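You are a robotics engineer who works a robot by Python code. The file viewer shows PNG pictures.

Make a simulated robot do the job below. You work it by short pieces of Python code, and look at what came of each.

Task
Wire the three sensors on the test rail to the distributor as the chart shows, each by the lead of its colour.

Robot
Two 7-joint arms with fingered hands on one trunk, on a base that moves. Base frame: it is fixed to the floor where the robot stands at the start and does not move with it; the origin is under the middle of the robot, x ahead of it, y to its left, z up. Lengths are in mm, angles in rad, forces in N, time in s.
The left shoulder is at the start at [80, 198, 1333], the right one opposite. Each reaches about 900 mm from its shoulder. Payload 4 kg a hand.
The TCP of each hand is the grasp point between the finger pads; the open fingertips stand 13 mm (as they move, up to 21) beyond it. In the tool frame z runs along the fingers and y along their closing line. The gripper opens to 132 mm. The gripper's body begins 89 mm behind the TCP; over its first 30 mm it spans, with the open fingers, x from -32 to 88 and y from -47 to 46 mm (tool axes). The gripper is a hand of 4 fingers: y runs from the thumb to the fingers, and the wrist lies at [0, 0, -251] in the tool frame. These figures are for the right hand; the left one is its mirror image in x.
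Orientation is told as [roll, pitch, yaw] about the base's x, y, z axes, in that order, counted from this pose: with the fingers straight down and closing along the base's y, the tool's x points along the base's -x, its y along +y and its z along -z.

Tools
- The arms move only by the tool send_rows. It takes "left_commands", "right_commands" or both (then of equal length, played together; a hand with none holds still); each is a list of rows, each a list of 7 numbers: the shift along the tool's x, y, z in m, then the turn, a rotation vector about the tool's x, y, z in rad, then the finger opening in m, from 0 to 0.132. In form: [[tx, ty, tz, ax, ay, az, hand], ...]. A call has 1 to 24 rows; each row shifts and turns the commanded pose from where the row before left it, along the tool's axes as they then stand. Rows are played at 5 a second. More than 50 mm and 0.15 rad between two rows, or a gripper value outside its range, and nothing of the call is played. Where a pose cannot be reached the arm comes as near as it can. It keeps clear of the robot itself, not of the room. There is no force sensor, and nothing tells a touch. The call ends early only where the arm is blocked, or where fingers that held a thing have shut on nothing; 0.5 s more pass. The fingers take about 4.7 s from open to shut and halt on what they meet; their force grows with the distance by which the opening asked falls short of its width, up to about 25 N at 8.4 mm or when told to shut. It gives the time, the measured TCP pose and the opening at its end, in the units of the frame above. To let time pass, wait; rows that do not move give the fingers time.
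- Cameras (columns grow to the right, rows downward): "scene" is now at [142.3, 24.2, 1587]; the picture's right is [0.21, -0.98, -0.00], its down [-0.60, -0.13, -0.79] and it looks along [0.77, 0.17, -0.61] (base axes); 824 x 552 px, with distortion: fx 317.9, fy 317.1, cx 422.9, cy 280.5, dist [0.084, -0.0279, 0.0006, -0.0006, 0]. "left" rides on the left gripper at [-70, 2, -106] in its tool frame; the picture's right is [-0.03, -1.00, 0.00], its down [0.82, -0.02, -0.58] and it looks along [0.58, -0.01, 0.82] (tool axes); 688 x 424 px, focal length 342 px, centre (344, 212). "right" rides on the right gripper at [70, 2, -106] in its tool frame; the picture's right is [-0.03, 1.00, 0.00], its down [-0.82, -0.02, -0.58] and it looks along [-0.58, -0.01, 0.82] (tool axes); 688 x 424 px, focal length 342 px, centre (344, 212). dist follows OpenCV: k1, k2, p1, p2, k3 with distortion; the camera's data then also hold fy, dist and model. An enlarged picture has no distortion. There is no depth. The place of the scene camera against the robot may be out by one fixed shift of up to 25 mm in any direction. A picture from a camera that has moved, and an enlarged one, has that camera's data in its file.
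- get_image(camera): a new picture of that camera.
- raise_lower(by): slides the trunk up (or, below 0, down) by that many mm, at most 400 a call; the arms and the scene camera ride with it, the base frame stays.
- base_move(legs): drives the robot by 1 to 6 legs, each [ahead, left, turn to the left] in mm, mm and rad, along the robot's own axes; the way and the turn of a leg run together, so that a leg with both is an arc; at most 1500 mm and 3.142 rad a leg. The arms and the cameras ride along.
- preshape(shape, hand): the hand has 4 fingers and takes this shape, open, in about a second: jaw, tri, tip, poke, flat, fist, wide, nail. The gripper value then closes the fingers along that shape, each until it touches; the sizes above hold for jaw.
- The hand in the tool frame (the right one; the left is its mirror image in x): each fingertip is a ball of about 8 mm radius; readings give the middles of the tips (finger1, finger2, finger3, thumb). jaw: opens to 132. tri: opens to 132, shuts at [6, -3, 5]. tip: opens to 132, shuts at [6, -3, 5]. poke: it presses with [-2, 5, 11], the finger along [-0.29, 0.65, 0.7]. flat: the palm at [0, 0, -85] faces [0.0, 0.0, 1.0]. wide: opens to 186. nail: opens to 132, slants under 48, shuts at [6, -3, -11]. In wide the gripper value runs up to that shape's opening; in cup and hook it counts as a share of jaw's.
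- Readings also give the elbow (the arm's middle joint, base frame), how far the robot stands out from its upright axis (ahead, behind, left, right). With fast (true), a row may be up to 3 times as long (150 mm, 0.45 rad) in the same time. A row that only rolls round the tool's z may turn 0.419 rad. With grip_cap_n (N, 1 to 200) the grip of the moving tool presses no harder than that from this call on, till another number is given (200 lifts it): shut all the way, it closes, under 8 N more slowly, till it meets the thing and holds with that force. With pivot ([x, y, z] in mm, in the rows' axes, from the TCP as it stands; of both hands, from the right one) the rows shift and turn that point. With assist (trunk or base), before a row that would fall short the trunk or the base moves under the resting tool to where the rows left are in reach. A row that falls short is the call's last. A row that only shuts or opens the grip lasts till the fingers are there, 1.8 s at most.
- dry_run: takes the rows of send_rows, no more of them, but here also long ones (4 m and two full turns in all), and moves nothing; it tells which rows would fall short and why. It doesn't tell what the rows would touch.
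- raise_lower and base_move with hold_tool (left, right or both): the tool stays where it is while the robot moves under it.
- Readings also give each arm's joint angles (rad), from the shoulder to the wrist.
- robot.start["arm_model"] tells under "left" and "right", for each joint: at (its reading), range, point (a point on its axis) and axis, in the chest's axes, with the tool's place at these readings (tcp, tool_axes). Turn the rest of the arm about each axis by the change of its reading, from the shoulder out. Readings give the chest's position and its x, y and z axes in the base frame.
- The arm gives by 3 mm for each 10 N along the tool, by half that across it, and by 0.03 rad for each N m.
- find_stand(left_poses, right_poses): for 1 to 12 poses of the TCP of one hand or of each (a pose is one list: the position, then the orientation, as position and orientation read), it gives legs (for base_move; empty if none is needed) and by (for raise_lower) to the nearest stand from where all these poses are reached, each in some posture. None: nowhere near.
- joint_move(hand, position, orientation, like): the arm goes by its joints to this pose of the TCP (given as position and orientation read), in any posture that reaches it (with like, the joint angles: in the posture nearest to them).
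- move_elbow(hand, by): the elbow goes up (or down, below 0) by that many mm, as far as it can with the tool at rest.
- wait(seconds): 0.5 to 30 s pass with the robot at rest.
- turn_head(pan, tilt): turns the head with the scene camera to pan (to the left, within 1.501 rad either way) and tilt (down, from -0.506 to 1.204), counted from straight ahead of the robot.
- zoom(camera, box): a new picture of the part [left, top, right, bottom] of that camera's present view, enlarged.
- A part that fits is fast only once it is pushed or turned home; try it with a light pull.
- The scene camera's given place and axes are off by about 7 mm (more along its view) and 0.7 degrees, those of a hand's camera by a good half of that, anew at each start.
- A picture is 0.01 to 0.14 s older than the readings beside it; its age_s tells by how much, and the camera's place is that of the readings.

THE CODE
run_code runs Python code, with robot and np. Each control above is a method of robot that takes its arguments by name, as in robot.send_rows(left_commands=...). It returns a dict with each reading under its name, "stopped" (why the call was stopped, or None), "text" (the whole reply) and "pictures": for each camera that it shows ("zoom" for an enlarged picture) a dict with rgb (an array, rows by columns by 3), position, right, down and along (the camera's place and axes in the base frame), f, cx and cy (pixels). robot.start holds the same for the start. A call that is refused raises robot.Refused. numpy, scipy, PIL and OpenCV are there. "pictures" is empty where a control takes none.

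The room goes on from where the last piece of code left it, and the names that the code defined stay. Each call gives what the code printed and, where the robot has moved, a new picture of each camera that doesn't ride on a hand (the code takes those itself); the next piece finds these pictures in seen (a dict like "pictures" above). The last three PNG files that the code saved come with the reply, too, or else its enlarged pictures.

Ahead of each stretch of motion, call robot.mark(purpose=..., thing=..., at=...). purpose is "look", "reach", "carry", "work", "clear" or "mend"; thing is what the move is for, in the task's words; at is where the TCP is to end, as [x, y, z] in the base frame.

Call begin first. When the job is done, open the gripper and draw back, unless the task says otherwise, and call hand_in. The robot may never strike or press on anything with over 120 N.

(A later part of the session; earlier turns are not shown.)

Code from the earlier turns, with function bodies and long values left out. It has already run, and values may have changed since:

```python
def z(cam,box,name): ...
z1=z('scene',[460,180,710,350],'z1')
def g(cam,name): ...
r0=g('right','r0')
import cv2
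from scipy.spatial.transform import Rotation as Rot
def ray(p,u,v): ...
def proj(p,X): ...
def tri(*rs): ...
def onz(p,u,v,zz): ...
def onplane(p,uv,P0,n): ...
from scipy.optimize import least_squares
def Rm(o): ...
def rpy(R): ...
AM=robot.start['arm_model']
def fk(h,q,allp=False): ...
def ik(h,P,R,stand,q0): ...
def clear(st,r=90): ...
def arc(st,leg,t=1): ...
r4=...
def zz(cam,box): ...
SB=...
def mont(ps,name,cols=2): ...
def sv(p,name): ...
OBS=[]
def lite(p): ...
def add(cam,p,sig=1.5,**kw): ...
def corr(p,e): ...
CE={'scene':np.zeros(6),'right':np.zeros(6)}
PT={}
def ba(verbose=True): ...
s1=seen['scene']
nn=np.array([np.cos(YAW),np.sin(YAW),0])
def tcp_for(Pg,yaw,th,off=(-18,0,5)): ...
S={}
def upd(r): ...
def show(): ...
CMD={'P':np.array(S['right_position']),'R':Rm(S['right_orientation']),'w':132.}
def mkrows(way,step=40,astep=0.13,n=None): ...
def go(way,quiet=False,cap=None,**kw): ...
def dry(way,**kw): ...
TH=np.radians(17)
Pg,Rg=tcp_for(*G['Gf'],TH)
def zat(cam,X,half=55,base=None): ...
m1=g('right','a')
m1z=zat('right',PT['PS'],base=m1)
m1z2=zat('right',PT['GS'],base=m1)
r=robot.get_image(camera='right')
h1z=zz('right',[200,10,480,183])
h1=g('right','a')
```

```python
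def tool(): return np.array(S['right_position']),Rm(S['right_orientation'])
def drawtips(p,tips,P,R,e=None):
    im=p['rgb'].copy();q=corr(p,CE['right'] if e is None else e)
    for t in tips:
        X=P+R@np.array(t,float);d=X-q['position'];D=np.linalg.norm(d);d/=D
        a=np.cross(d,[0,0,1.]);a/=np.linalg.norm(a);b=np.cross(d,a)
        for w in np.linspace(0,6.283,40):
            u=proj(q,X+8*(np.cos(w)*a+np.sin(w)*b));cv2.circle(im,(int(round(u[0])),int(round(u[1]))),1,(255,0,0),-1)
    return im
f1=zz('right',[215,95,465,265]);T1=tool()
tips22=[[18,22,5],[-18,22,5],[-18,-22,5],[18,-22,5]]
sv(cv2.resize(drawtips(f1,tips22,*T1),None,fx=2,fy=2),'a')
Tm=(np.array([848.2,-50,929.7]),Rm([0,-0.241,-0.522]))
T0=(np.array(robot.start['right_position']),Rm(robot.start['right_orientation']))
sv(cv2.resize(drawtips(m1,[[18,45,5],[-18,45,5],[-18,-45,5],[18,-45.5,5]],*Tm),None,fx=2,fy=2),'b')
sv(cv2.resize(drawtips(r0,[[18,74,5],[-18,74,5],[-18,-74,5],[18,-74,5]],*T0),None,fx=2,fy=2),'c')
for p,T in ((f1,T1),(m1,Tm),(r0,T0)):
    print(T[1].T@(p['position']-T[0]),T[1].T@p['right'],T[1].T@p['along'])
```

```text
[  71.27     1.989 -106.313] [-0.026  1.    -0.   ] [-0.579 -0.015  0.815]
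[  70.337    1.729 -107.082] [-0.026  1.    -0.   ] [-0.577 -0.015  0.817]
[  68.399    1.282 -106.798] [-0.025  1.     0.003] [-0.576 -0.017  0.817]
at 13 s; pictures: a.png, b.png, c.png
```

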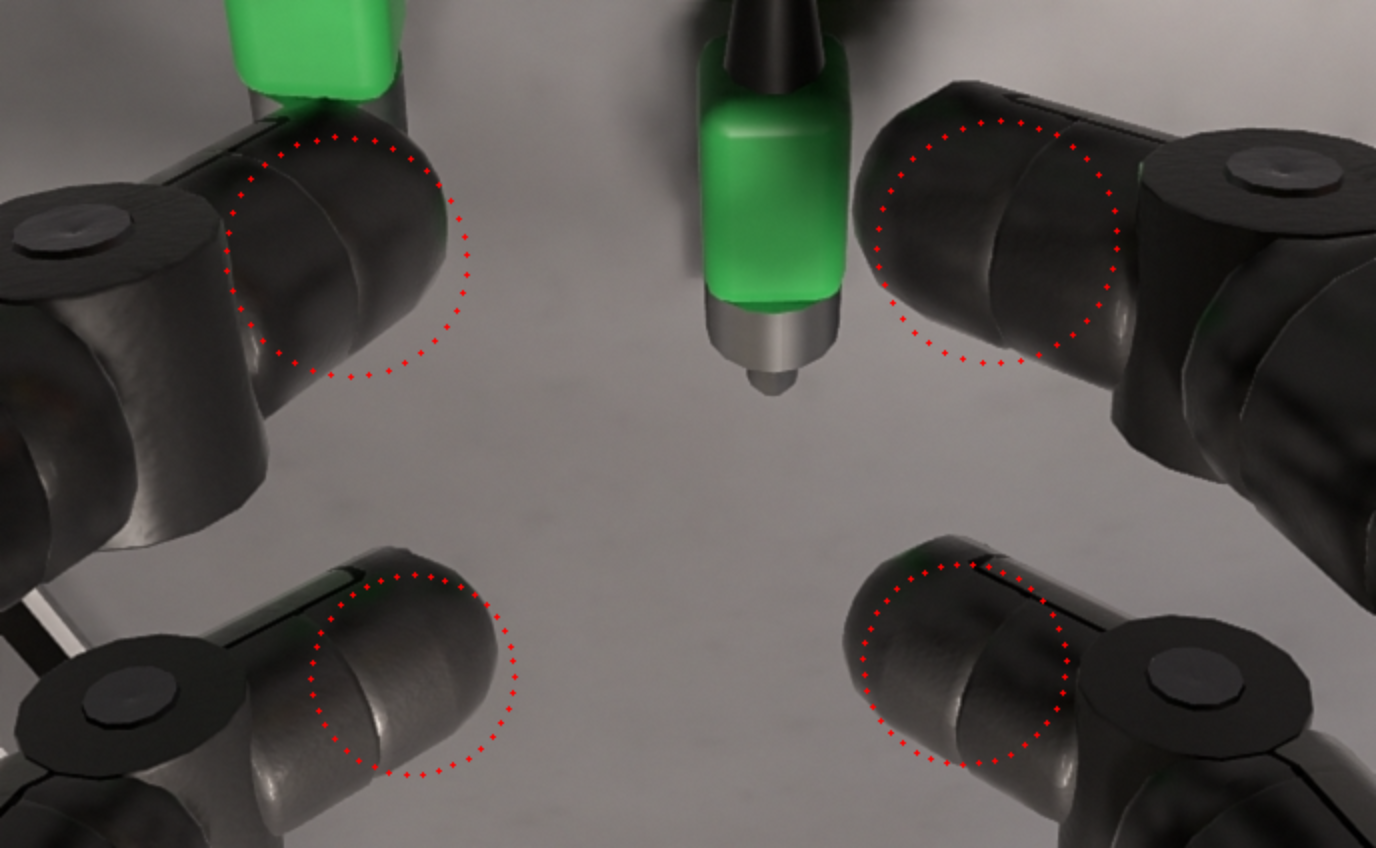

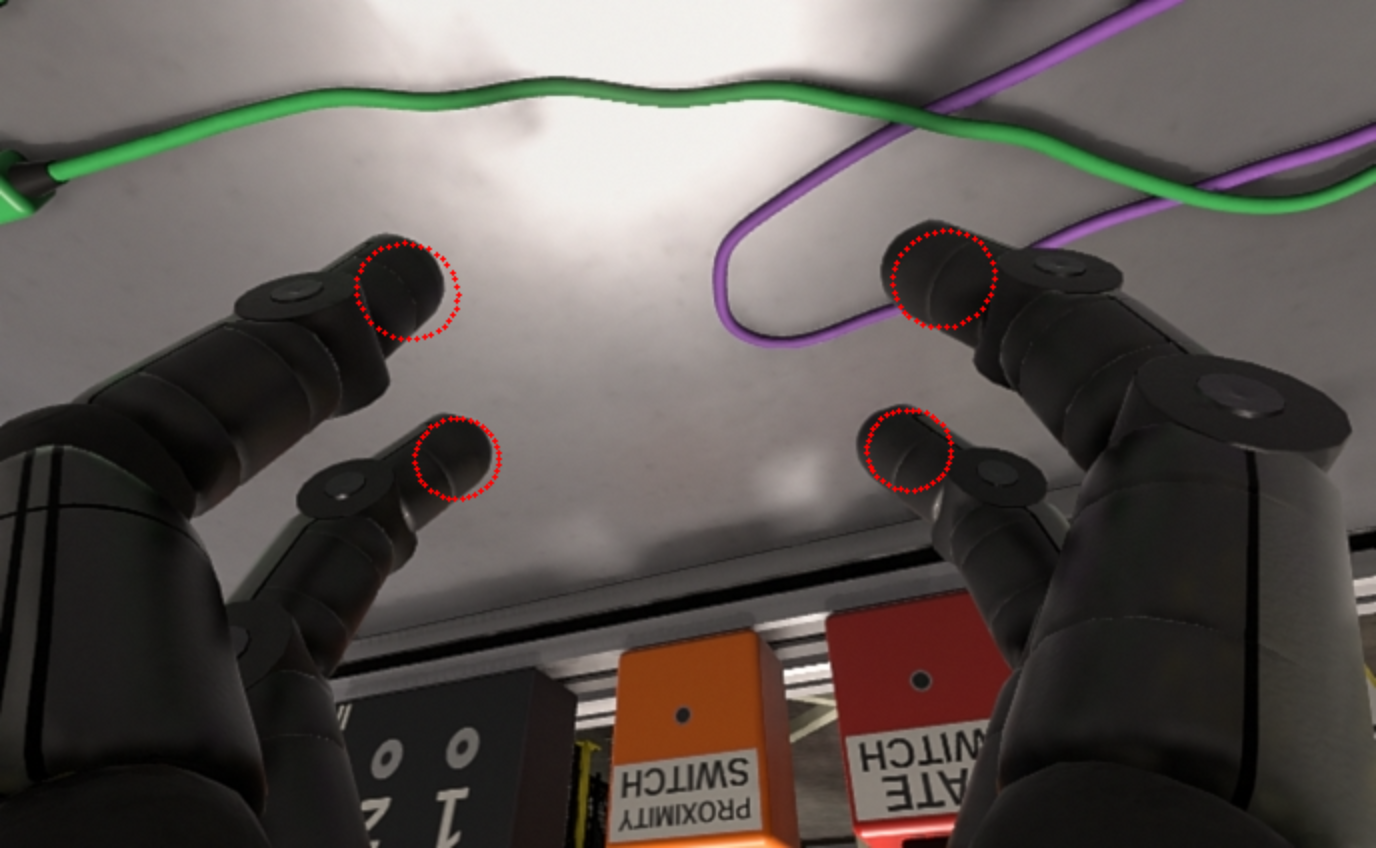

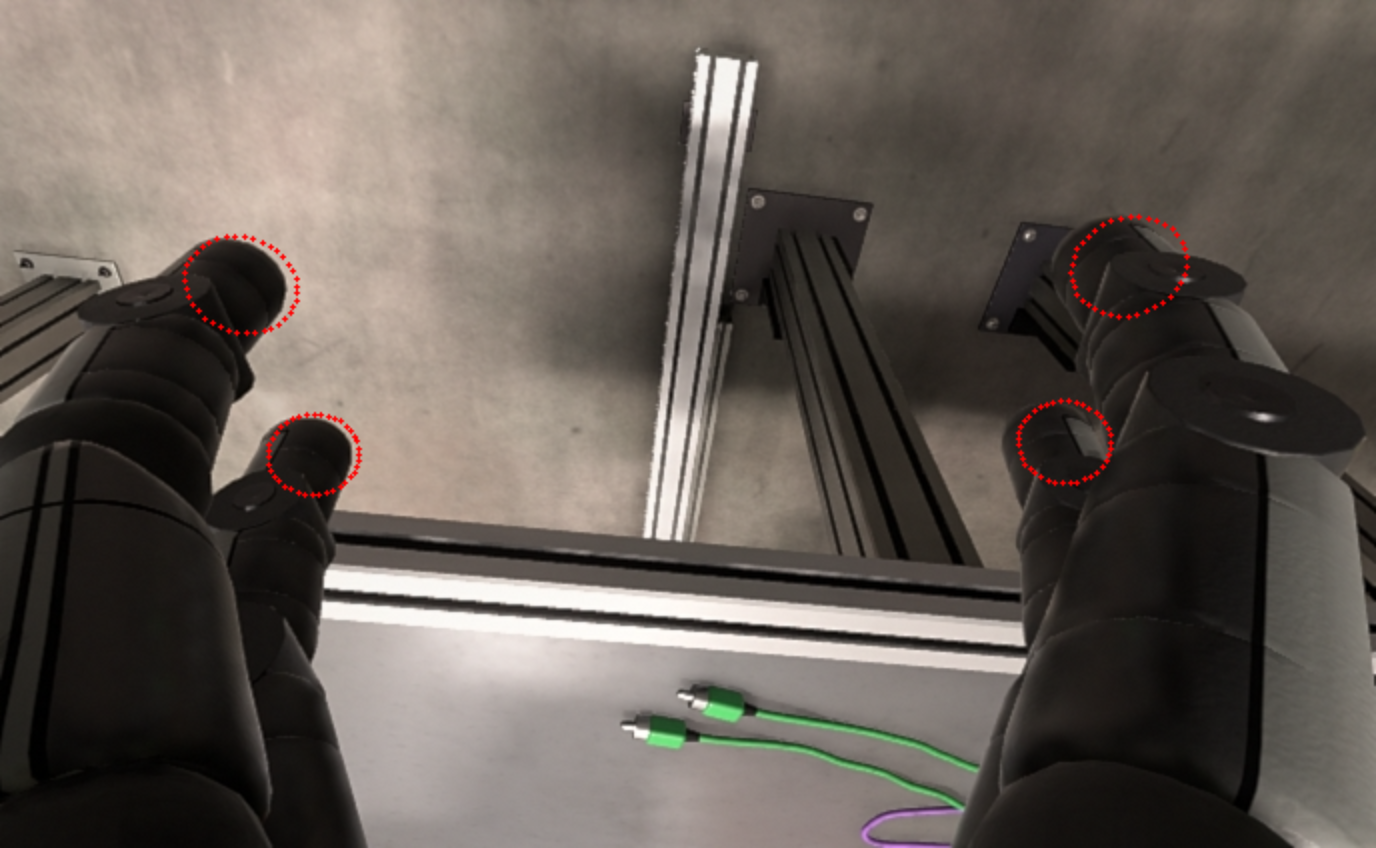

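```python
al=np.array([-0.577,-0.015,0.817]);al/=np.linalg.norm(al);ri=np.array([-0.026,1,0]);ri-=al*(ri@al);ri/=np.linalg.norm(ri)
RCT=np.c_[ri,np.cross(al,ri),al];PCT=np.array([70,1.8,-106.4])
FO=[(f1,[18,-22,5],(325,222)),(f1,[18,22,5],(973,203)),(f1,[-18,-22,5],(395,649)),(f1,[-18,22,5],(945,637)),
(m1,[18,-45.5,5],(393,282)),(m1,[18,45,5],(933,270)),(m1,[-18,-45,5],(450,454)),(m1,[-18,45,5],(899,445)),
(r0,[18,-74,5],(230,287)),(r0,[18,74,5],(1112,267)),(r0,[-18,-74,5],(306,456)),(r0,[-18,74,5],(1050,444))]
FX=np.array([RCT.T@(np.array(o[1])-PCT) for o in FO]);FU=np.array([[((o[2][0]-.5)/2-o[0]['cx'])/o[0]['f'],((o[2][1]-.5)/2-o[0]['cy'])/o[0]['f']] for o in FO])
def ba(verbose=True,show_=None):
    names=sorted({o[2] for o in OBS})
    key=lambda o:(o[0],)+tuple(np.round(o[1]['position'],1))
    views=list(dict.fromkeys(key(o) for o in OBS));vi=[views.index(key(o)) for o in OBS]
    X0=[]
    for nme in names:
        o=[o for o in OBS if o[2]==nme][0]
        X0.append(PT.get(nme,onz(o[1],*o[3],847 if '_' in nme else 915)))
    x0=np.r_[CE['scene'],CE['right'],np.ravel(X0),np.zeros(6*len(views))]
    N=len(names);ni=np.array([names.index(o[2]) for o in OBS]);ci=np.array([0 if o[0]=='scene' else 1 for o in OBS])
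    Rc=np.array([np.c_[o[1]['right'],o[1]['down'],o[1]['along']] for o in OBS]);Pc=np.array([o[1]['position'] for o in OBS])
    F=np.array([o[1]['f'] for o in OBS]);C=np.array([[o[1]['cx'],o[1]['cy']] for o in OBS]);UV=np.array([o[3] for o in OBS]);SG=np.array([o[4] for o in OBS])
    pl=[i for i,k in enumerate(names) if '_' in k];so=[i for i,k in enumerate(names) if k in('PE','GS','PS') or k[0]=='I']
    def f(x):
        E=x[:12].reshape(2,6);X=x[12:12+3*N].reshape(N,3);V=x[12+3*N:].reshape(-1,6)
        e=E[ci]+V[vi]
        c=np.einsum('nij,ni->nj',Rc,X[ni]-Pc)-e[:,:3]
        c=Rot.from_rotvec(e[:,3:]).inv().apply(c)
        res=((C+F[:,None]*c[:,:2]/c[:,2:]-UV)/SG[:,None]).ravel()
        c=Rot.from_rotvec(E[1,3:]).inv().apply(FX-E[1,:3]);fr=((c[:,:2]/c[:,2:]-FU)/0.003).ravel()
        xy=X[so,:2];A=np.c_[xy[:,1],np.ones(len(so))];lr=xy[:,0]-A@np.linalg.lstsq(A,xy[:,0],rcond=None)[0]
        return np.r_[res,fr,E[0,:3]/14,E[0,3:]/0.012,E[1,:3]/4,E[1,3:]/0.006,(V[:,:3]/0.6).ravel(),(V[:,3:]/0.0015).ravel(),(X[pl,2]-X[pl,2].mean())/0.5,(X[so,2]-X[so,2].mean())/0.2,lr/0.4]
    s=least_squares(f,x0,x_scale='jac')
    CE['scene']=s.x[:6];CE['right']=s.x[6:12]
    sd=np.sqrt(np.diag(np.linalg.inv(s.jac.T@s.jac)))
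    for i,k in enumerate(names):
        PT[k]=s.x[12+3*i:15+3*i]
        if verbose and (show_ is None or any(k.startswith(a) for a in show_)): print(k,PT[k],sd[12+3*i:15+3*i])
    print('cost',s.cost,len(OBS)*2,{k:np.r_[v[:3],v[3:]*1000] for k,v in CE.items()},sd[6:12])
    rs=np.abs(s.fun[:2*len(OBS)]).reshape(-1,2).max(1)
    for i in np.where(rs>2.5)[0]: print('outlier',i,OBS[i][0],OBS[i][2],rs[i])
    s.V=s.x[12+3*N:].reshape(-1,6)
    return s
s=ba();print(s.V*[1,1,1,1000,1000,1000])
def camtcp(p):
    Rc=np.c_[p['right'],p['down'],p['along']];R=Rc@RCT.T
    return p['position']-R@PCT,rpy(R)
print(camtcp(r0),camtcp(r4),camtcp(m1),camtcp(h1z),camtcp(f1),CMD['P'],sep='\n')
for k in ('Gn','Gf','Pn','Pf','Yf','Yn'):
    d=PT[k+'_t']-PT[k+'_b'];print(k,np.linalg.norm(d),np.degrees(np.arctan2(d[1],d[0])))
d=PT['GS']-PT['I6'];print(np.degrees(np.arctan2(d[1],d[0])),np.linalg.norm(PT['I1']-PT['I6'])/5)
# plug dimensions from the side view of the near green plug
q=corr(SB['g'],CE['scene']);b=PT['Gn_b'];ax=(PT['Gn_t']-b)/np.linalg.norm(PT['Gn_t']-b)
b0=onz(q,224,394,b[2])
for nm,uv in [('boot',(224,394)),('body rear',(279,391)),('body front',(412,386)),('sleeve front',(458,385)),('tip',(501,383))]:
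    print(nm,(onz(q,*uv,b[2])-b0)@ax)
dep=(b-q['position'])@q['along'];print('px/mm',q['f']/dep)
```

```text
GS [1048.761  -63.411  916.277] [1.416 0.735 1.095]
Gf_b [ 767.328 -189.437  847.494] [0.59  0.704 1.156]
Gf_t [ 751.885 -238.276  847.977] [0.636 0.769 1.1  ]
Gn_b [ 739.39  -154.024  847.622] [0.582 0.594 1.088]
Gn_t [ 719.339 -201.348  847.798] [0.698 0.689 1.127]
I1 [1017.701 -277.123  916.338] [1.22  1.214 1.114]
I2 [1010.937 -322.862  916.306] [1.216 1.342 1.114]
I3 [1004.234 -368.812  916.294] [1.241 1.478 1.114]
I4 [ 997.628 -414.52   916.312] [1.263 1.63  1.114]
I5 [ 990.849 -460.238  916.27 ] [1.296 1.794 1.114]
I6 [ 984.179 -506.04   916.264] [1.34  1.969 1.114]
PE [1063.409   36.195  916.311] [1.634 0.904 1.115]
PS [1034.258 -162.822  916.284] [1.267 0.93  1.107]
Pf_b [957.249 281.497 847.662] [1.609 1.184 1.218]
Pf_t [964.59  331.916 847.661] [1.687 1.35  1.216]
Pn_b [909.027 281.335 847.745] [1.454 1.177 1.213]
Pn_t [921.925 330.738 847.626] [1.549 1.345 1.206]
Yf_b [871.346 380.225 847.747] [1.608 1.537 1.221]
Yf_t [887.305 428.717 847.684] [1.734 1.693 1.221]
Yn_b [828.916 394.205 847.695] [1.582 1.651 1.221]
Yn_t [845.506 442.745 847.625] [1.665 1.768 1.222]
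cost 19.72866539194474 110 {'scene': array([-8.195, -1.405, 18.72 , 20.312, -4.357,  1.062]), 'right': array([ 4.488,  3.276,  6.108,  2.779, -6.827, -1.62 ])} [0.39  0.397 0.245 0.003 0.003 0.002]
[[ 0.439 -0.005  0.202 -0.451  1.549 -0.679]
 [-0.524 -0.118  0.018  0.261 -1.43   0.64 ]
 [-0.454  0.002 -0.168  0.769 -1.617  0.695]
 [ 0.264 -0.004 -0.089 -0.089  0.692 -0.143]
 [-0.017  0.184  0.091 -0.15   0.14   0.23 ]
 [-0.384 -0.2   -0.129  0.238 -0.273 -0.211]]
(array([ 419.119, -188.624,  985.944]), array([-0.001,  0.001,  0.002]))
(array([745.292, 123.158, 986.319]), array([-0.   ,  0.001,  0.301]))
(array([847.761, -49.83 , 930.302]), array([ 0.   , -0.241, -0.522]))
(array([ 755.801, -194.399,  900.191]), array([ 0.001, -0.297, -1.878]))
(array([ 756.019, -194.153,  900.215]), array([ 0.   , -0.299, -1.876]))
[ 757.258 -194.452  900.908]
Gn 51.39672621947214 -112.9621124337757
Gf 51.224457653825716 -107.5475922687738
Pn 51.05931572441588 75.36828072624343
Pf 50.9501050199694 81.71626526227432
Yf 51.05043417537849 71.78266406969831
Yn 51.296516563344134 71.13061413048585
81.69876206014335 46.271652096874384
boot 0.0
body rear 10.26137618335003
body front 35.027257139259895
sleeve front 43.57241824339512
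tip 51.60488149213757
px/mm 5.40092255287262
at 13 s; pictures: none, as the robot has not moved
```

```python
def toolcam(p):
    q=dict(p);q['position']=PCT.copy();q['right'],q['down'],q['along']=RCT.T
    return corr(q,CE['right'])
q=toolcam(f1)
for nm,uv,x in [('FR disc',(1196,677),-8),('FL disc',(130,696),-8),('RR disc',(1285,170),28),('RL disc',(72,230),28)]:
    print(nm,onplane(q,(uv[0]/2,uv[1]/2),np.array([x,0,0]),np.array([1.,0,0])))
for uv in [(1080,680),(1311,700),(1190,617),(1210,757)]: print(onplane(q,(uv[0]/2,uv[1]/2),np.array([-9,0,0]),np.array([1.,0,0])))
q=toolcam(h1)
for uv in [(553,185),(600,197),(505,180)]: print(onplane(q,uv,np.array([30,0,0]),np.array([1.,0,0])))
```

```text
FR disc [ -8.     36.164 -13.166]
FL disc [ -8.    -35.763 -13.103]
RR disc [ 28.     35.795 -14.539]
RL disc [ 28.    -29.175 -18.685]
[ -9.     28.728 -12.003]
[ -9.     43.581 -14.586]
[-9.    37.709 -5.052]
[ -9.     35.613 -20.136]
[ 30.     43.823 -47.874]
[ 30.     49.844 -52.261]
[ 30.     35.785 -45.651]
at 13 s; pictures: none, as the robot has not moved
```

```python
CMD['P']=CMD['P']+[-1.5,0,-0.5]
ZG=849.2
def grasp_pose(k,s=22):
    d=PT[k+'_t']-PT[k+'_b'];d[2]=0;d/=np.linalg.norm(d)
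    c=(PT[k+'_t']+PT[k+'_b'])/2+d*(s-25.6);c[2]=ZG
    return tcp_for(c,np.arctan2(d[1],d[0]),TH)
Pg,Rg=grasp_pose('Gf')
robot.mark(purpose='reach',thing='green lead, first plug',at=list(Pg))
go([(Pg+[0,0,20],Rg,28),(Pg,Rg,28)],step=12)
g1=g('right','a');BOX=[235,135,435,259]
def over(p,pts,k=2):
    im=cv2.resize(p['rgb'],None,fx=k,fy=k,interpolation=cv2.INTER_CUBIC);q=corr(p,CE['right'])
    for X in pts:
        u=(proj(q,X)+.5)*k-.5;cv2.drawMarker(im,(int(round(u[0])),int(round(u[1]))),(255,0,0),cv2.MARKER_CROSS,9,1)
    return im
BOX=[225,150,445,286]
g1z=zz('right',BOX);sv(over(g1z,[PT['Gf_t'],PT['Gf_b']]),'b');print(camtcp(g1z))
```

```text
t 14.9 P [765.6, -191.7, 861.5] O [0.011, -0.293, -1.878] w 29.7 
 q [0.665, -0.389, 0.983, 1.388, 1.831, 2.519, 1.967] chest [319.7, 169.4, 1287.3] 
 tips [[18.0, 21.8, 3.9], [-17.7, 22.2, 4.3], [-17.9, -21.9, 4.6], [17.8, -22.3, 4.0]]
 err [-0.723  0.918 12.781] [ 0.    -0.011  0.002]
(array([ 766.418, -191.595,  861.057]), array([ 0.012, -0.293, -1.88 ]))
at 15 s; pictures: scene, a.png, b.png
```

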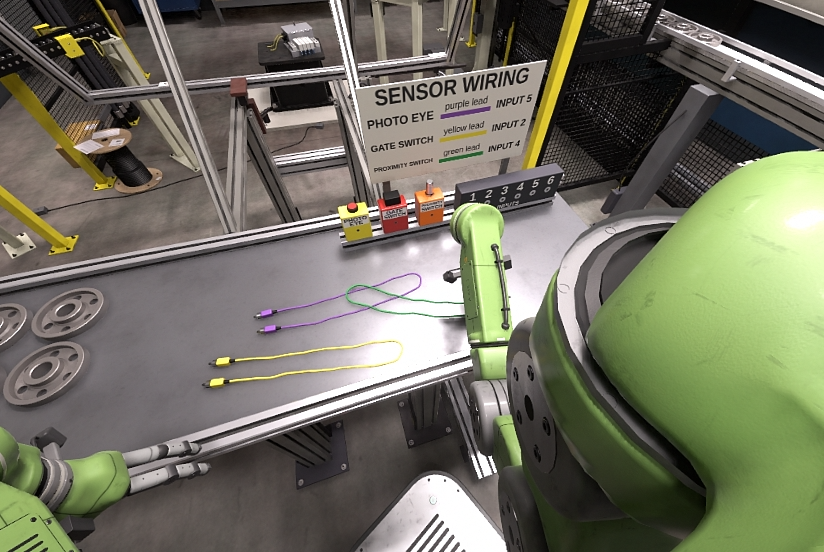

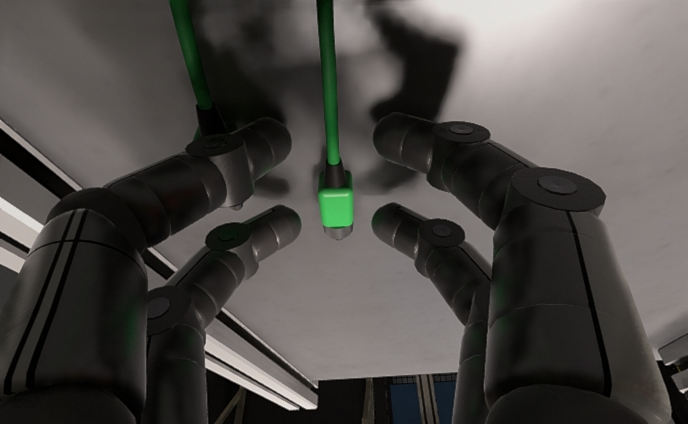

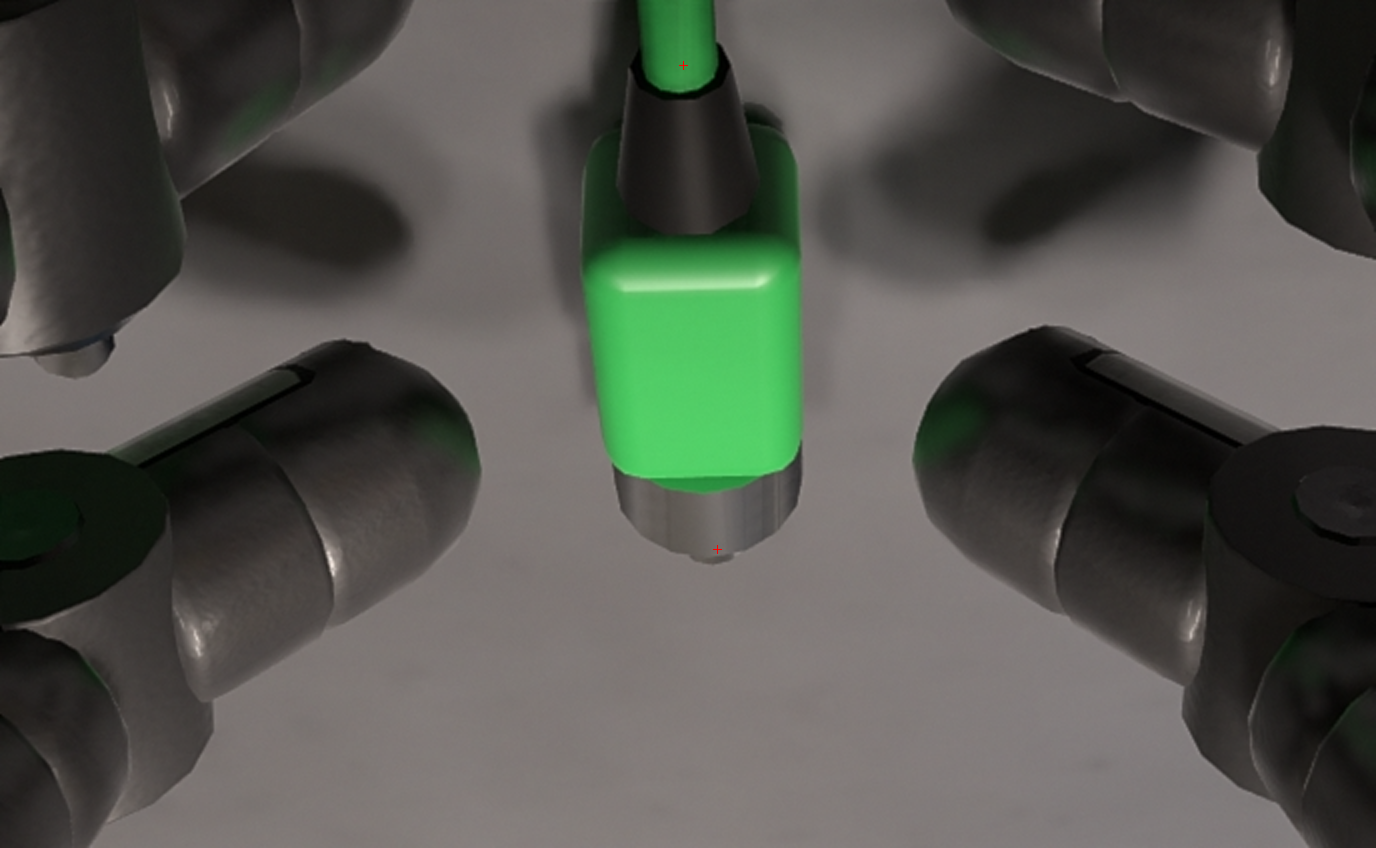

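```python
print(S['text'])
g2=g('right','a');print(camtcp(g2),CMD['P'])
sv(zz('scene',[400,190,620,460]),'b');print(seen['scene']['position'])
```

```text
time: 14.9
left_position: [651.8, 484.8, 938.5]
left_orientation: [-0.001, -0.002, 0.302]
left_width: 131.7
left_shape: jaw
left_fingertips: [[-18.4, 74.7, 5.2], [17.5, 74.1, 5.3], [18.3, -73.8, 4.8], [-17.5, -73.7, 5.2]]
left_joint angles: [0.016, -0.73, 1.625, 1.136, 1.941, 2.758, -2.786]
left_elbow: [379.5, 394.3, 1084.6]
right_position: [765.6, -191.7, 861.5]
right_orientation: [0.011, -0.293, -1.878]
right_width: 29.7
right_shape: jaw
right_fingertips: [[18.0, 21.8, 3.9], [-17.7, 22.2, 4.3], [-17.9, -21.9, 4.6], [17.8, -22.3, 4.0]]
right_joint angles: [0.665, -0.389, 0.983, 1.388, 1.831, 2.519, 1.967]
right_elbow: [516.1, -22.6, 1013.8]
right joints allow a turn about the tool's z of: [1.222, -3.316]
trunk travel left (down, up): [-692.0, 148.0]
robot x, y, heading: [320.2, 168.9, 0.304]
stands out: [504.0, 275.0, 288.0, 522.0]
chest position: [319.7, 169.4, 1287.3]
chest axes: [[0.9549, 0.2969, 0.0015], [-0.2969, 0.9549, -0.0021], [-0.002, 0.0016, 1.0]]
head pan, tilt: [-0.749, 0.948]
(array([ 766.418, -191.595,  861.057]), array([ 0.012, -0.293, -1.88 ])) [ 766.323 -192.618  848.719]
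[ 431.   138.4 1511.7]
at 15 s; pictures: a.png, b.png
```

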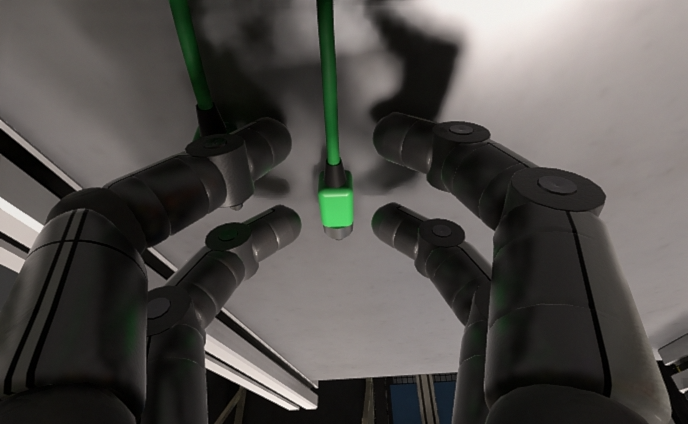

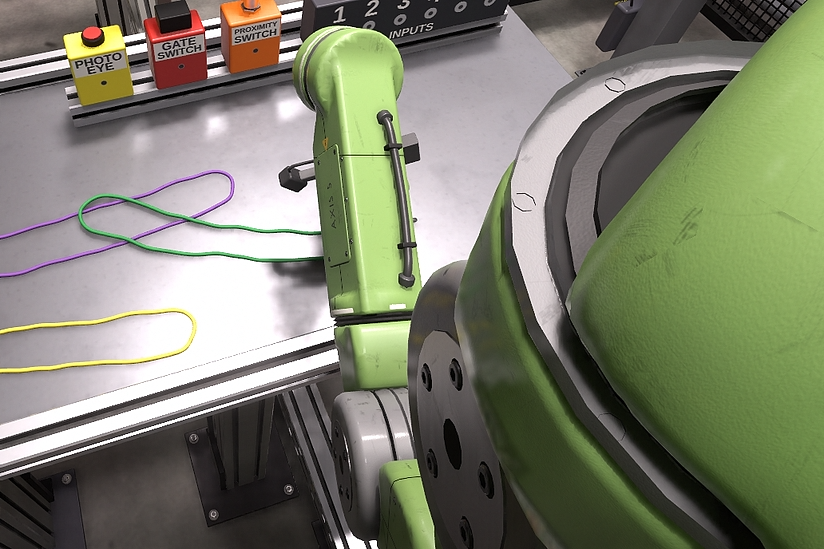

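```python
P1,R1=grasp_pose('Gf');rear=P1+R1@[18,0,5];rear[2]=856
TH=0.0;ZG=852.8
Pg,Rg=grasp_pose('Gf')
Rmid=Rm([0,-0.2,rpy(Rg)[2]])
way=[(rear-Rmid@[18,0,5],Rmid,28),(Pg,Rg,28)]
t=robot.dry_run(right_commands=mkrows(way,astep=0.08))['text'];print(t)
if 'every row' in t:
    robot.mark(purpose='mend',thing='green lead, first plug',at=list(Pg))
    go(way,astep=0.08)
    g2=g('right','a');g2z=zz('right',BOX);sv(over(g2z,[PT['Gf_t'],PT['Gf_b']]),'b');print(camtcp(g2z))
```

```text
every row is in reach
right fingertips at the last pose, as now bent (base frame): [[793.0, -182.0, 854.0], [782.0, -217.0, 853.0], [740.0, -203.0, 853.0], [751.0, -169.0, 854.0]]
t 16.3 P [766.8, -192.6, 857.1] O [-0.002, 0.006, -1.876] w 27.7 
 q [0.871, -0.361, 1.014, 1.337, 2.046, 2.646, 1.778] chest [324.7, 166.5, 1287.0] 
 tips [[18.3, 21.7, 4.6], [-17.7, 22.2, 4.3], [-17.9, -21.9, 4.6], [19.2, -22.1, 4.8]]
 err [ 0.681  0.662 -0.7  ] [0.006 0.    0.001]
(array([ 766.878, -193.568,  856.71 ]), array([-0.   ,  0.003, -1.875]))
at 16 s; pictures: scene, a.png, b.png
```

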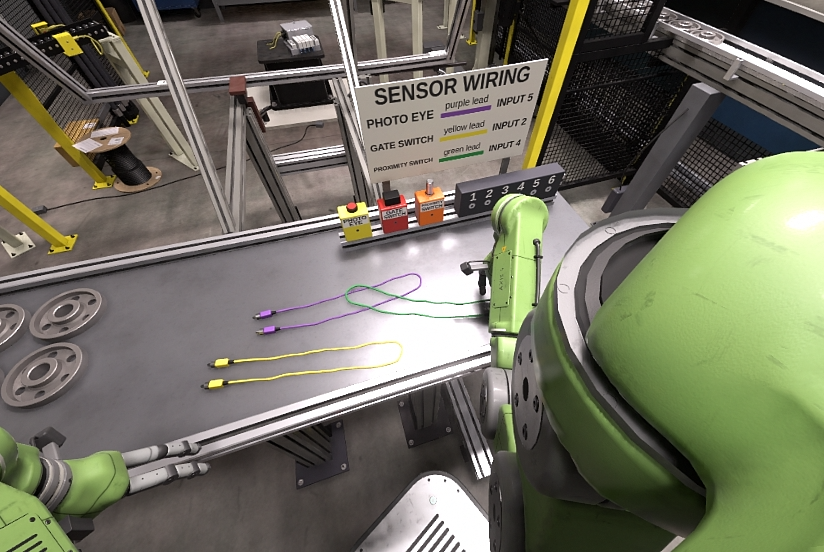

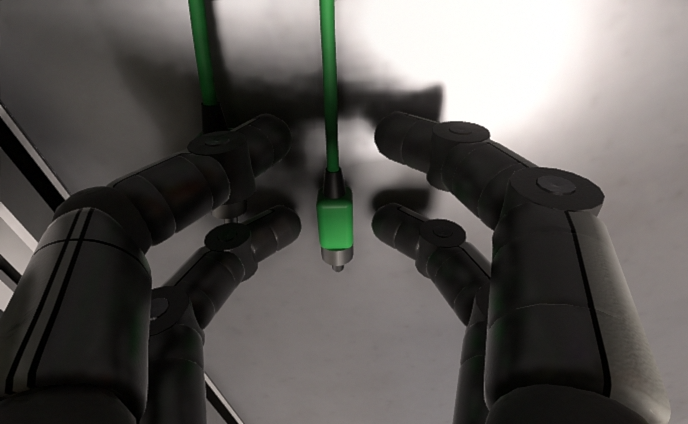

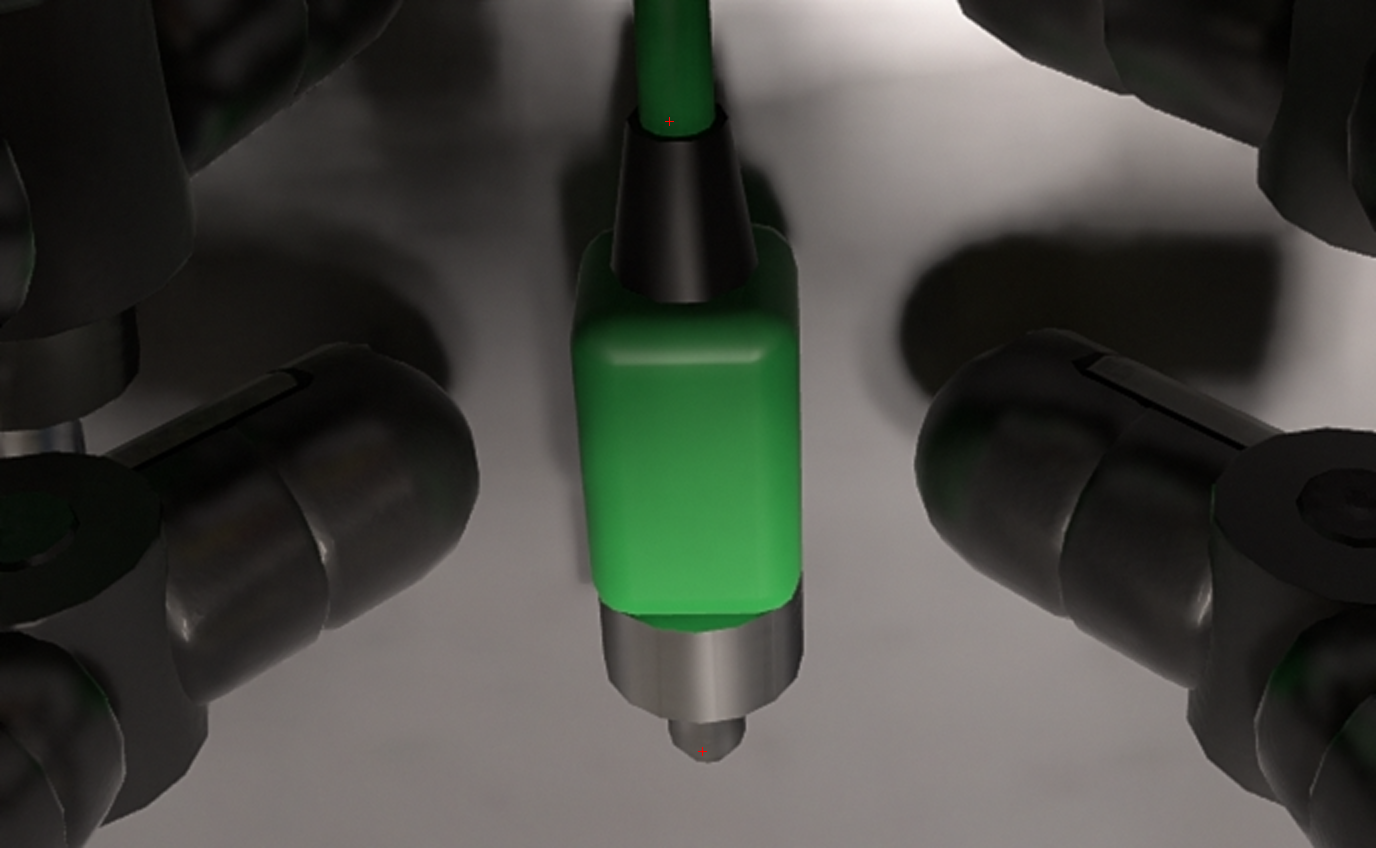

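```python
h=lambda u,v:((u-.5)/2,(v-.5)/2)
add('right',g1z,1.5,Gf_b=h(680,65),Gf_t=h(712,550),Gn_t=h(76,364))
add('right',g2z,1.5,Gf_b=h(676,120),Gf_t=h(708,752))
s=ba(show_=['G','PS','I5'])
c1=corr(z1,CE['scene']);cs1=corr(s1,CE['scene'])
for nm,a,b in [('BL',(171,240),(372,190)),('BR',(644,326),(513,162)),('TL',(205,41),(360,103)),('TR',(729,106),(535,76))]:
    X,e=tri(ray(c1,*a),ray(cs1,*b));print(nm,X,e,(X-PT['PS'])@nn)
d=PT['GS']-PT['I6'];YAW=np.arctan2(d[1],d[0])-np.pi/2;nn=np.array([np.cos(YAW),np.sin(YAW),0]);uu=np.array([-nn[1],nn[0],0]);print(YAW)
stand=(324,167,0.304,1286)
for k,rl in [('PS',0),('PE',0),('GS',0),('I2',0),('I4',0),('I4',-10),('I4',-15),('I5',-15),('I5',-20),('I5',-25)]:
    R=Rm([np.radians(rl),0,YAW]);P=PT[k]-R@[-18-20.7+4,0,9.5]
    print(k,rl,P,*ik('right',P,R,stand,np.array(AM['right']['at'])))
for k in ('Gn','Pf','Pn','Yf','Yn'):
    P,R=grasp_pose(k);print(k,P,*ik('right',P,R,stand,np.array(AM['right']['at'])))
sv(zz('scene',[0,400,230,552]),'a')
```

```text
GS [1048.838  -63.198  916.6  ] [1.357 0.689 0.989]
Gf_b [ 767.5   -189.198  847.893] [0.385 0.57  0.853]
Gf_t [ 752.041 -238.024  848.364] [0.425 0.663 0.787]
Gn_b [ 739.497 -153.795  848.047] [0.471 0.499 0.832]
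Gn_t [ 718.904 -200.809  848.61 ] [0.511 0.528 0.743]
I5 [ 990.924 -459.903  916.597] [1.197 1.703 1.006]
PS [1034.33  -162.585  916.612] [1.199 0.873 0.999]
cost 21.76650434898781 120 {'scene': array([-8.141, -1.463, 18.626, 20.517, -4.632,  1.062]), 'right': array([ 4.336,  3.143,  6.108,  1.701, -5.762, -1.557])} [0.377 0.351 0.244 0.003 0.002 0.002]
BL [1124.47   -32.811  996.285] [0.320802631031567, 0.3208026310316455] 69.37327785375076
BR [1115.914 -496.091  957.874] [4.761280744596453, 4.761280744596514] 131.31260886330568
TL [1101.397  -31.283 1224.566] [1.477636250483391, 1.4776362504831768] 46.33639046434363
TR [1066.463 -448.633 1214.804] [0.2942722854366631, 0.2942722854367794] 75.22422024293466
-0.14493287673334754
PS 0 [ 999.994 -157.574  926.112] [0.59  0.576 0.666 0.615 2.257 2.362 0.546] 0.005271462990730786
PE 0 [1029.172   41.447  926.139] [0.235 0.631 0.594 0.624 2.267 2.349 0.911] 0.006014275907060487
GS 0 [1014.502  -58.187  926.1  ] [0.412 0.548 0.679 0.647 2.236 2.393 0.703] 0.005054539446152231
I2 0 [ 976.686 -317.554  926.131] [0.856 0.896 0.366 0.466 2.397 2.146 0.42 ] 0.010570128802619773
I4 0 [ 963.367 -409.19   926.138] [ 0.987  1.403 -0.211  0.329  2.573  1.812  0.465] 10.426823933872678
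I4 -10 [ 963.605 -407.558  925.994] [0.925 1.138 0.096 0.385 2.391 1.867 0.499] 0.024143282832075987
I4 -15 [ 963.722 -406.757  925.814] [0.893 1.006 0.234 0.424 2.303 1.882 0.516] 0.01492635635765797
I5 -15 [ 956.943 -452.459  925.773] [ 0.959  1.386 -0.209  0.329  2.415  1.644  0.597] 3.4984725984511966
I5 -20 [ 957.058 -451.677  925.524] [0.928 1.18  0.025 0.37  2.31  1.701 0.597] 0.03248231113532584
I5 -25 [ 957.168 -450.919  925.207] [0.898 1.038 0.17  0.407 2.222 1.714 0.617] 0.01792397096660406
Gn [ 737.867 -157.517  857.8  ] [ 0.822 -0.425  0.871  1.614  1.844  2.862  1.739] 0.004605763920916374
Pf [957.722 285.495 857.8  ] [-0.212  0.632  0.522  0.512  2.453  2.05  -0.028] 0.006966053665755709
Pn [909.942 285.278 857.8  ] [-0.256  0.364  0.758  0.631  2.375  2.185  0.048] 0.004111400334105305
Yf [872.496 384.068 857.8  ] [-0.441  0.559  0.574  0.567  2.424  2.101  0.345] 0.006066373741527825
Yn [830.148 398.133 857.8  ] [-0.513  0.431  0.682  0.63   2.384  2.17   0.388] 0.004729739473685093
at 16 s; pictures: a.png
```

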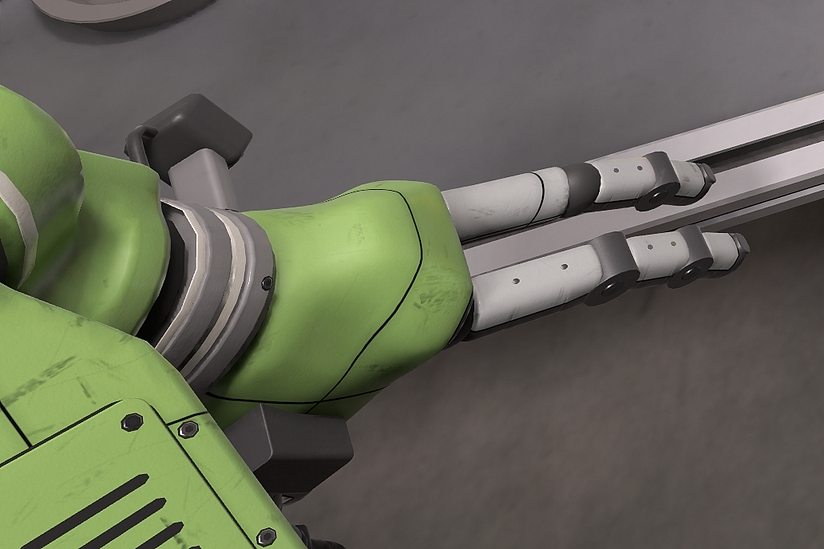

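```python
lz=zz('scene',[0,400,230,552]);q=corr(lz,CE['scene']);PL=np.array(S['left_position']);RL=Rm(S['left_orientation'])
for y in (-10,-25):
    print([RL.T@(onplane(q,uv,PL+RL@[0,y,0],RL[:,1])-PL) for uv in [(353,455),(305,497),(346,418),(262,407),(197,95)]])
sg=zz('scene',[345,45,565,195]);sv(sg,'a')
rz=zz('scene',[440,185,590,310]);sv(rz,'b')
```

```text
[array([  53.111,  -10.   , -106.064]), array([  66.684,  -10.   , -128.077]), array([  40.349,  -10.   , -104.828]), array([  37.988,  -10.   , -135.505]), array([ -81.466,  -10.   , -131.511])]
[array([  67.306,  -25.   , -132.145]), array([  80.097,  -25.   , -152.89 ]), array([  55.279,  -25.   , -130.98 ]), array([  53.053,  -25.   , -159.89 ]), array([ -59.523,  -25.   , -156.127])]
at 16 s; pictures: a.png, b.png
```

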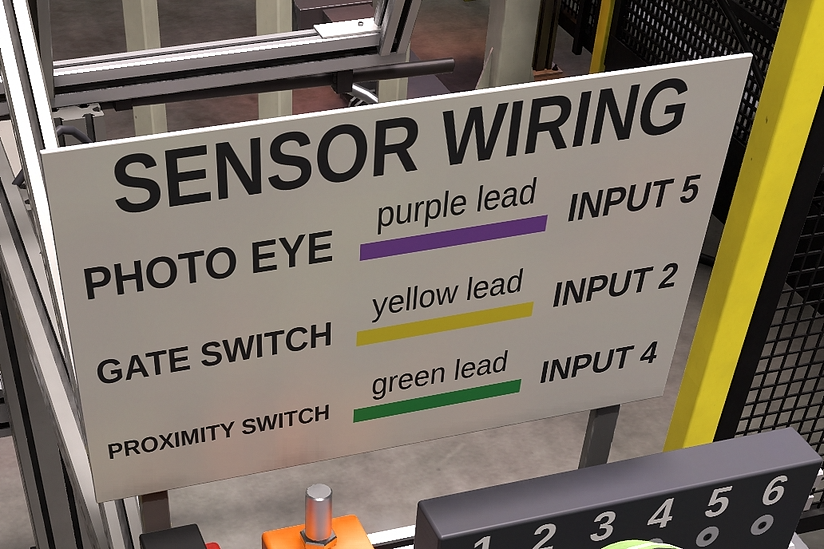

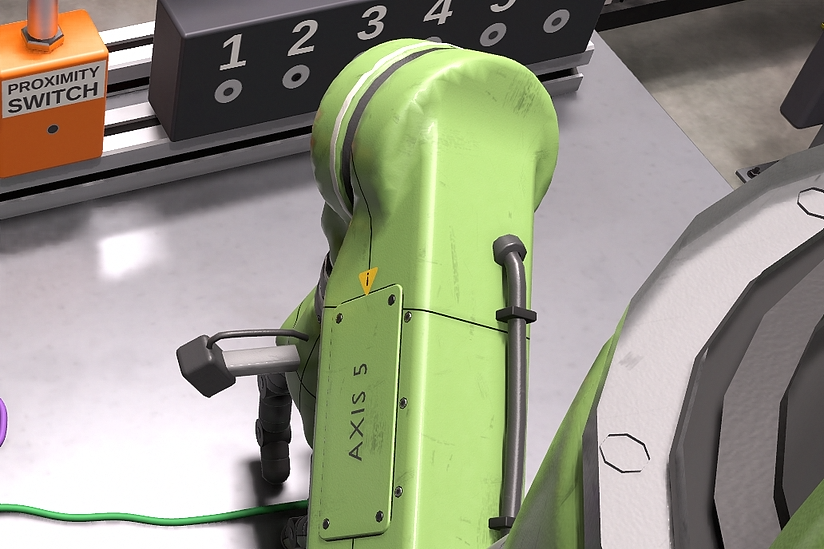

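```python
c1=corr(z1,CE['scene']);q=corr(sg,CE['scene'])
for nm,a,b in [('BL',(171,240),(97,502)),('BR',(644,326),(662,396)),('TL',(205,42),(41,155)),('TR',(728,108),(752,56)),('purple L',(389,144),(360,245)),('purple R',(536,166),(547,214))]:
    X,e=tri(ray(c1,*a),ray(q,*b));print(nm,X,e,(X-PT['PS'])@nn)
def grip(w,cap=None,n=2):
    ex={} if cap is None else {'grip_cap_n':cap}
    r=upd(robot.send_rows(right_commands=[[0,0,0,0,0,0,w/1000]]*n,**ex));CMD['w']=w;show();return r
robot.mark(purpose='reach',thing='green lead, first plug',at=list(CMD['P']))
grip(0,n=3)
g3=g('right','a');g3z=zz('right',BOX);sv(over(g3z,[PT['Gf_t'],PT['Gf_b']]),'b');print(camtcp(g3z))
```

```text
BL [1111.162  -32.029 1004.479] [0.06740364319784929, 0.0674036431979092] 57.170108949216925
BR [1103.832 -490.024  965.739] [4.369680383739811, 4.369680383740201] 116.0633014049548
TL [1110.132  -31.391 1218.401] [0.4918006986363787, 0.49180069863642173] 56.059430349203765
TR [1053.914 -442.023 1217.678] [0.6358185857145968, 0.6358185857145332] 59.73628226105412
purple L [1084.711 -206.532 1146.124] [0.2767031174492941, 0.2767031174494989] 56.19928472161917
purple R [1071.157 -327.726 1144.509] [0.07518992184990063, 0.07518992184935704] 60.291345122358976
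t 18.4 P [766.6, -192.5, 857.5] O [0.0, 0.004, -1.876] w 0.1 
 q [0.869, -0.361, 1.014, 1.339, 2.046, 2.644, 1.78] chest [324.3, 166.6, 1287.0] 
 tips [[17.9, 5.8, 5.2], [-17.4, 12.3, 5.3], [-17.9, -11.6, 4.0], [18.9, -3.4, 5.2]]
(array([ 766.794, -193.525,  857.007]), array([ 0.001,  0.001, -1.875]))
at 18 s; pictures: scene, a.png, b.png
```

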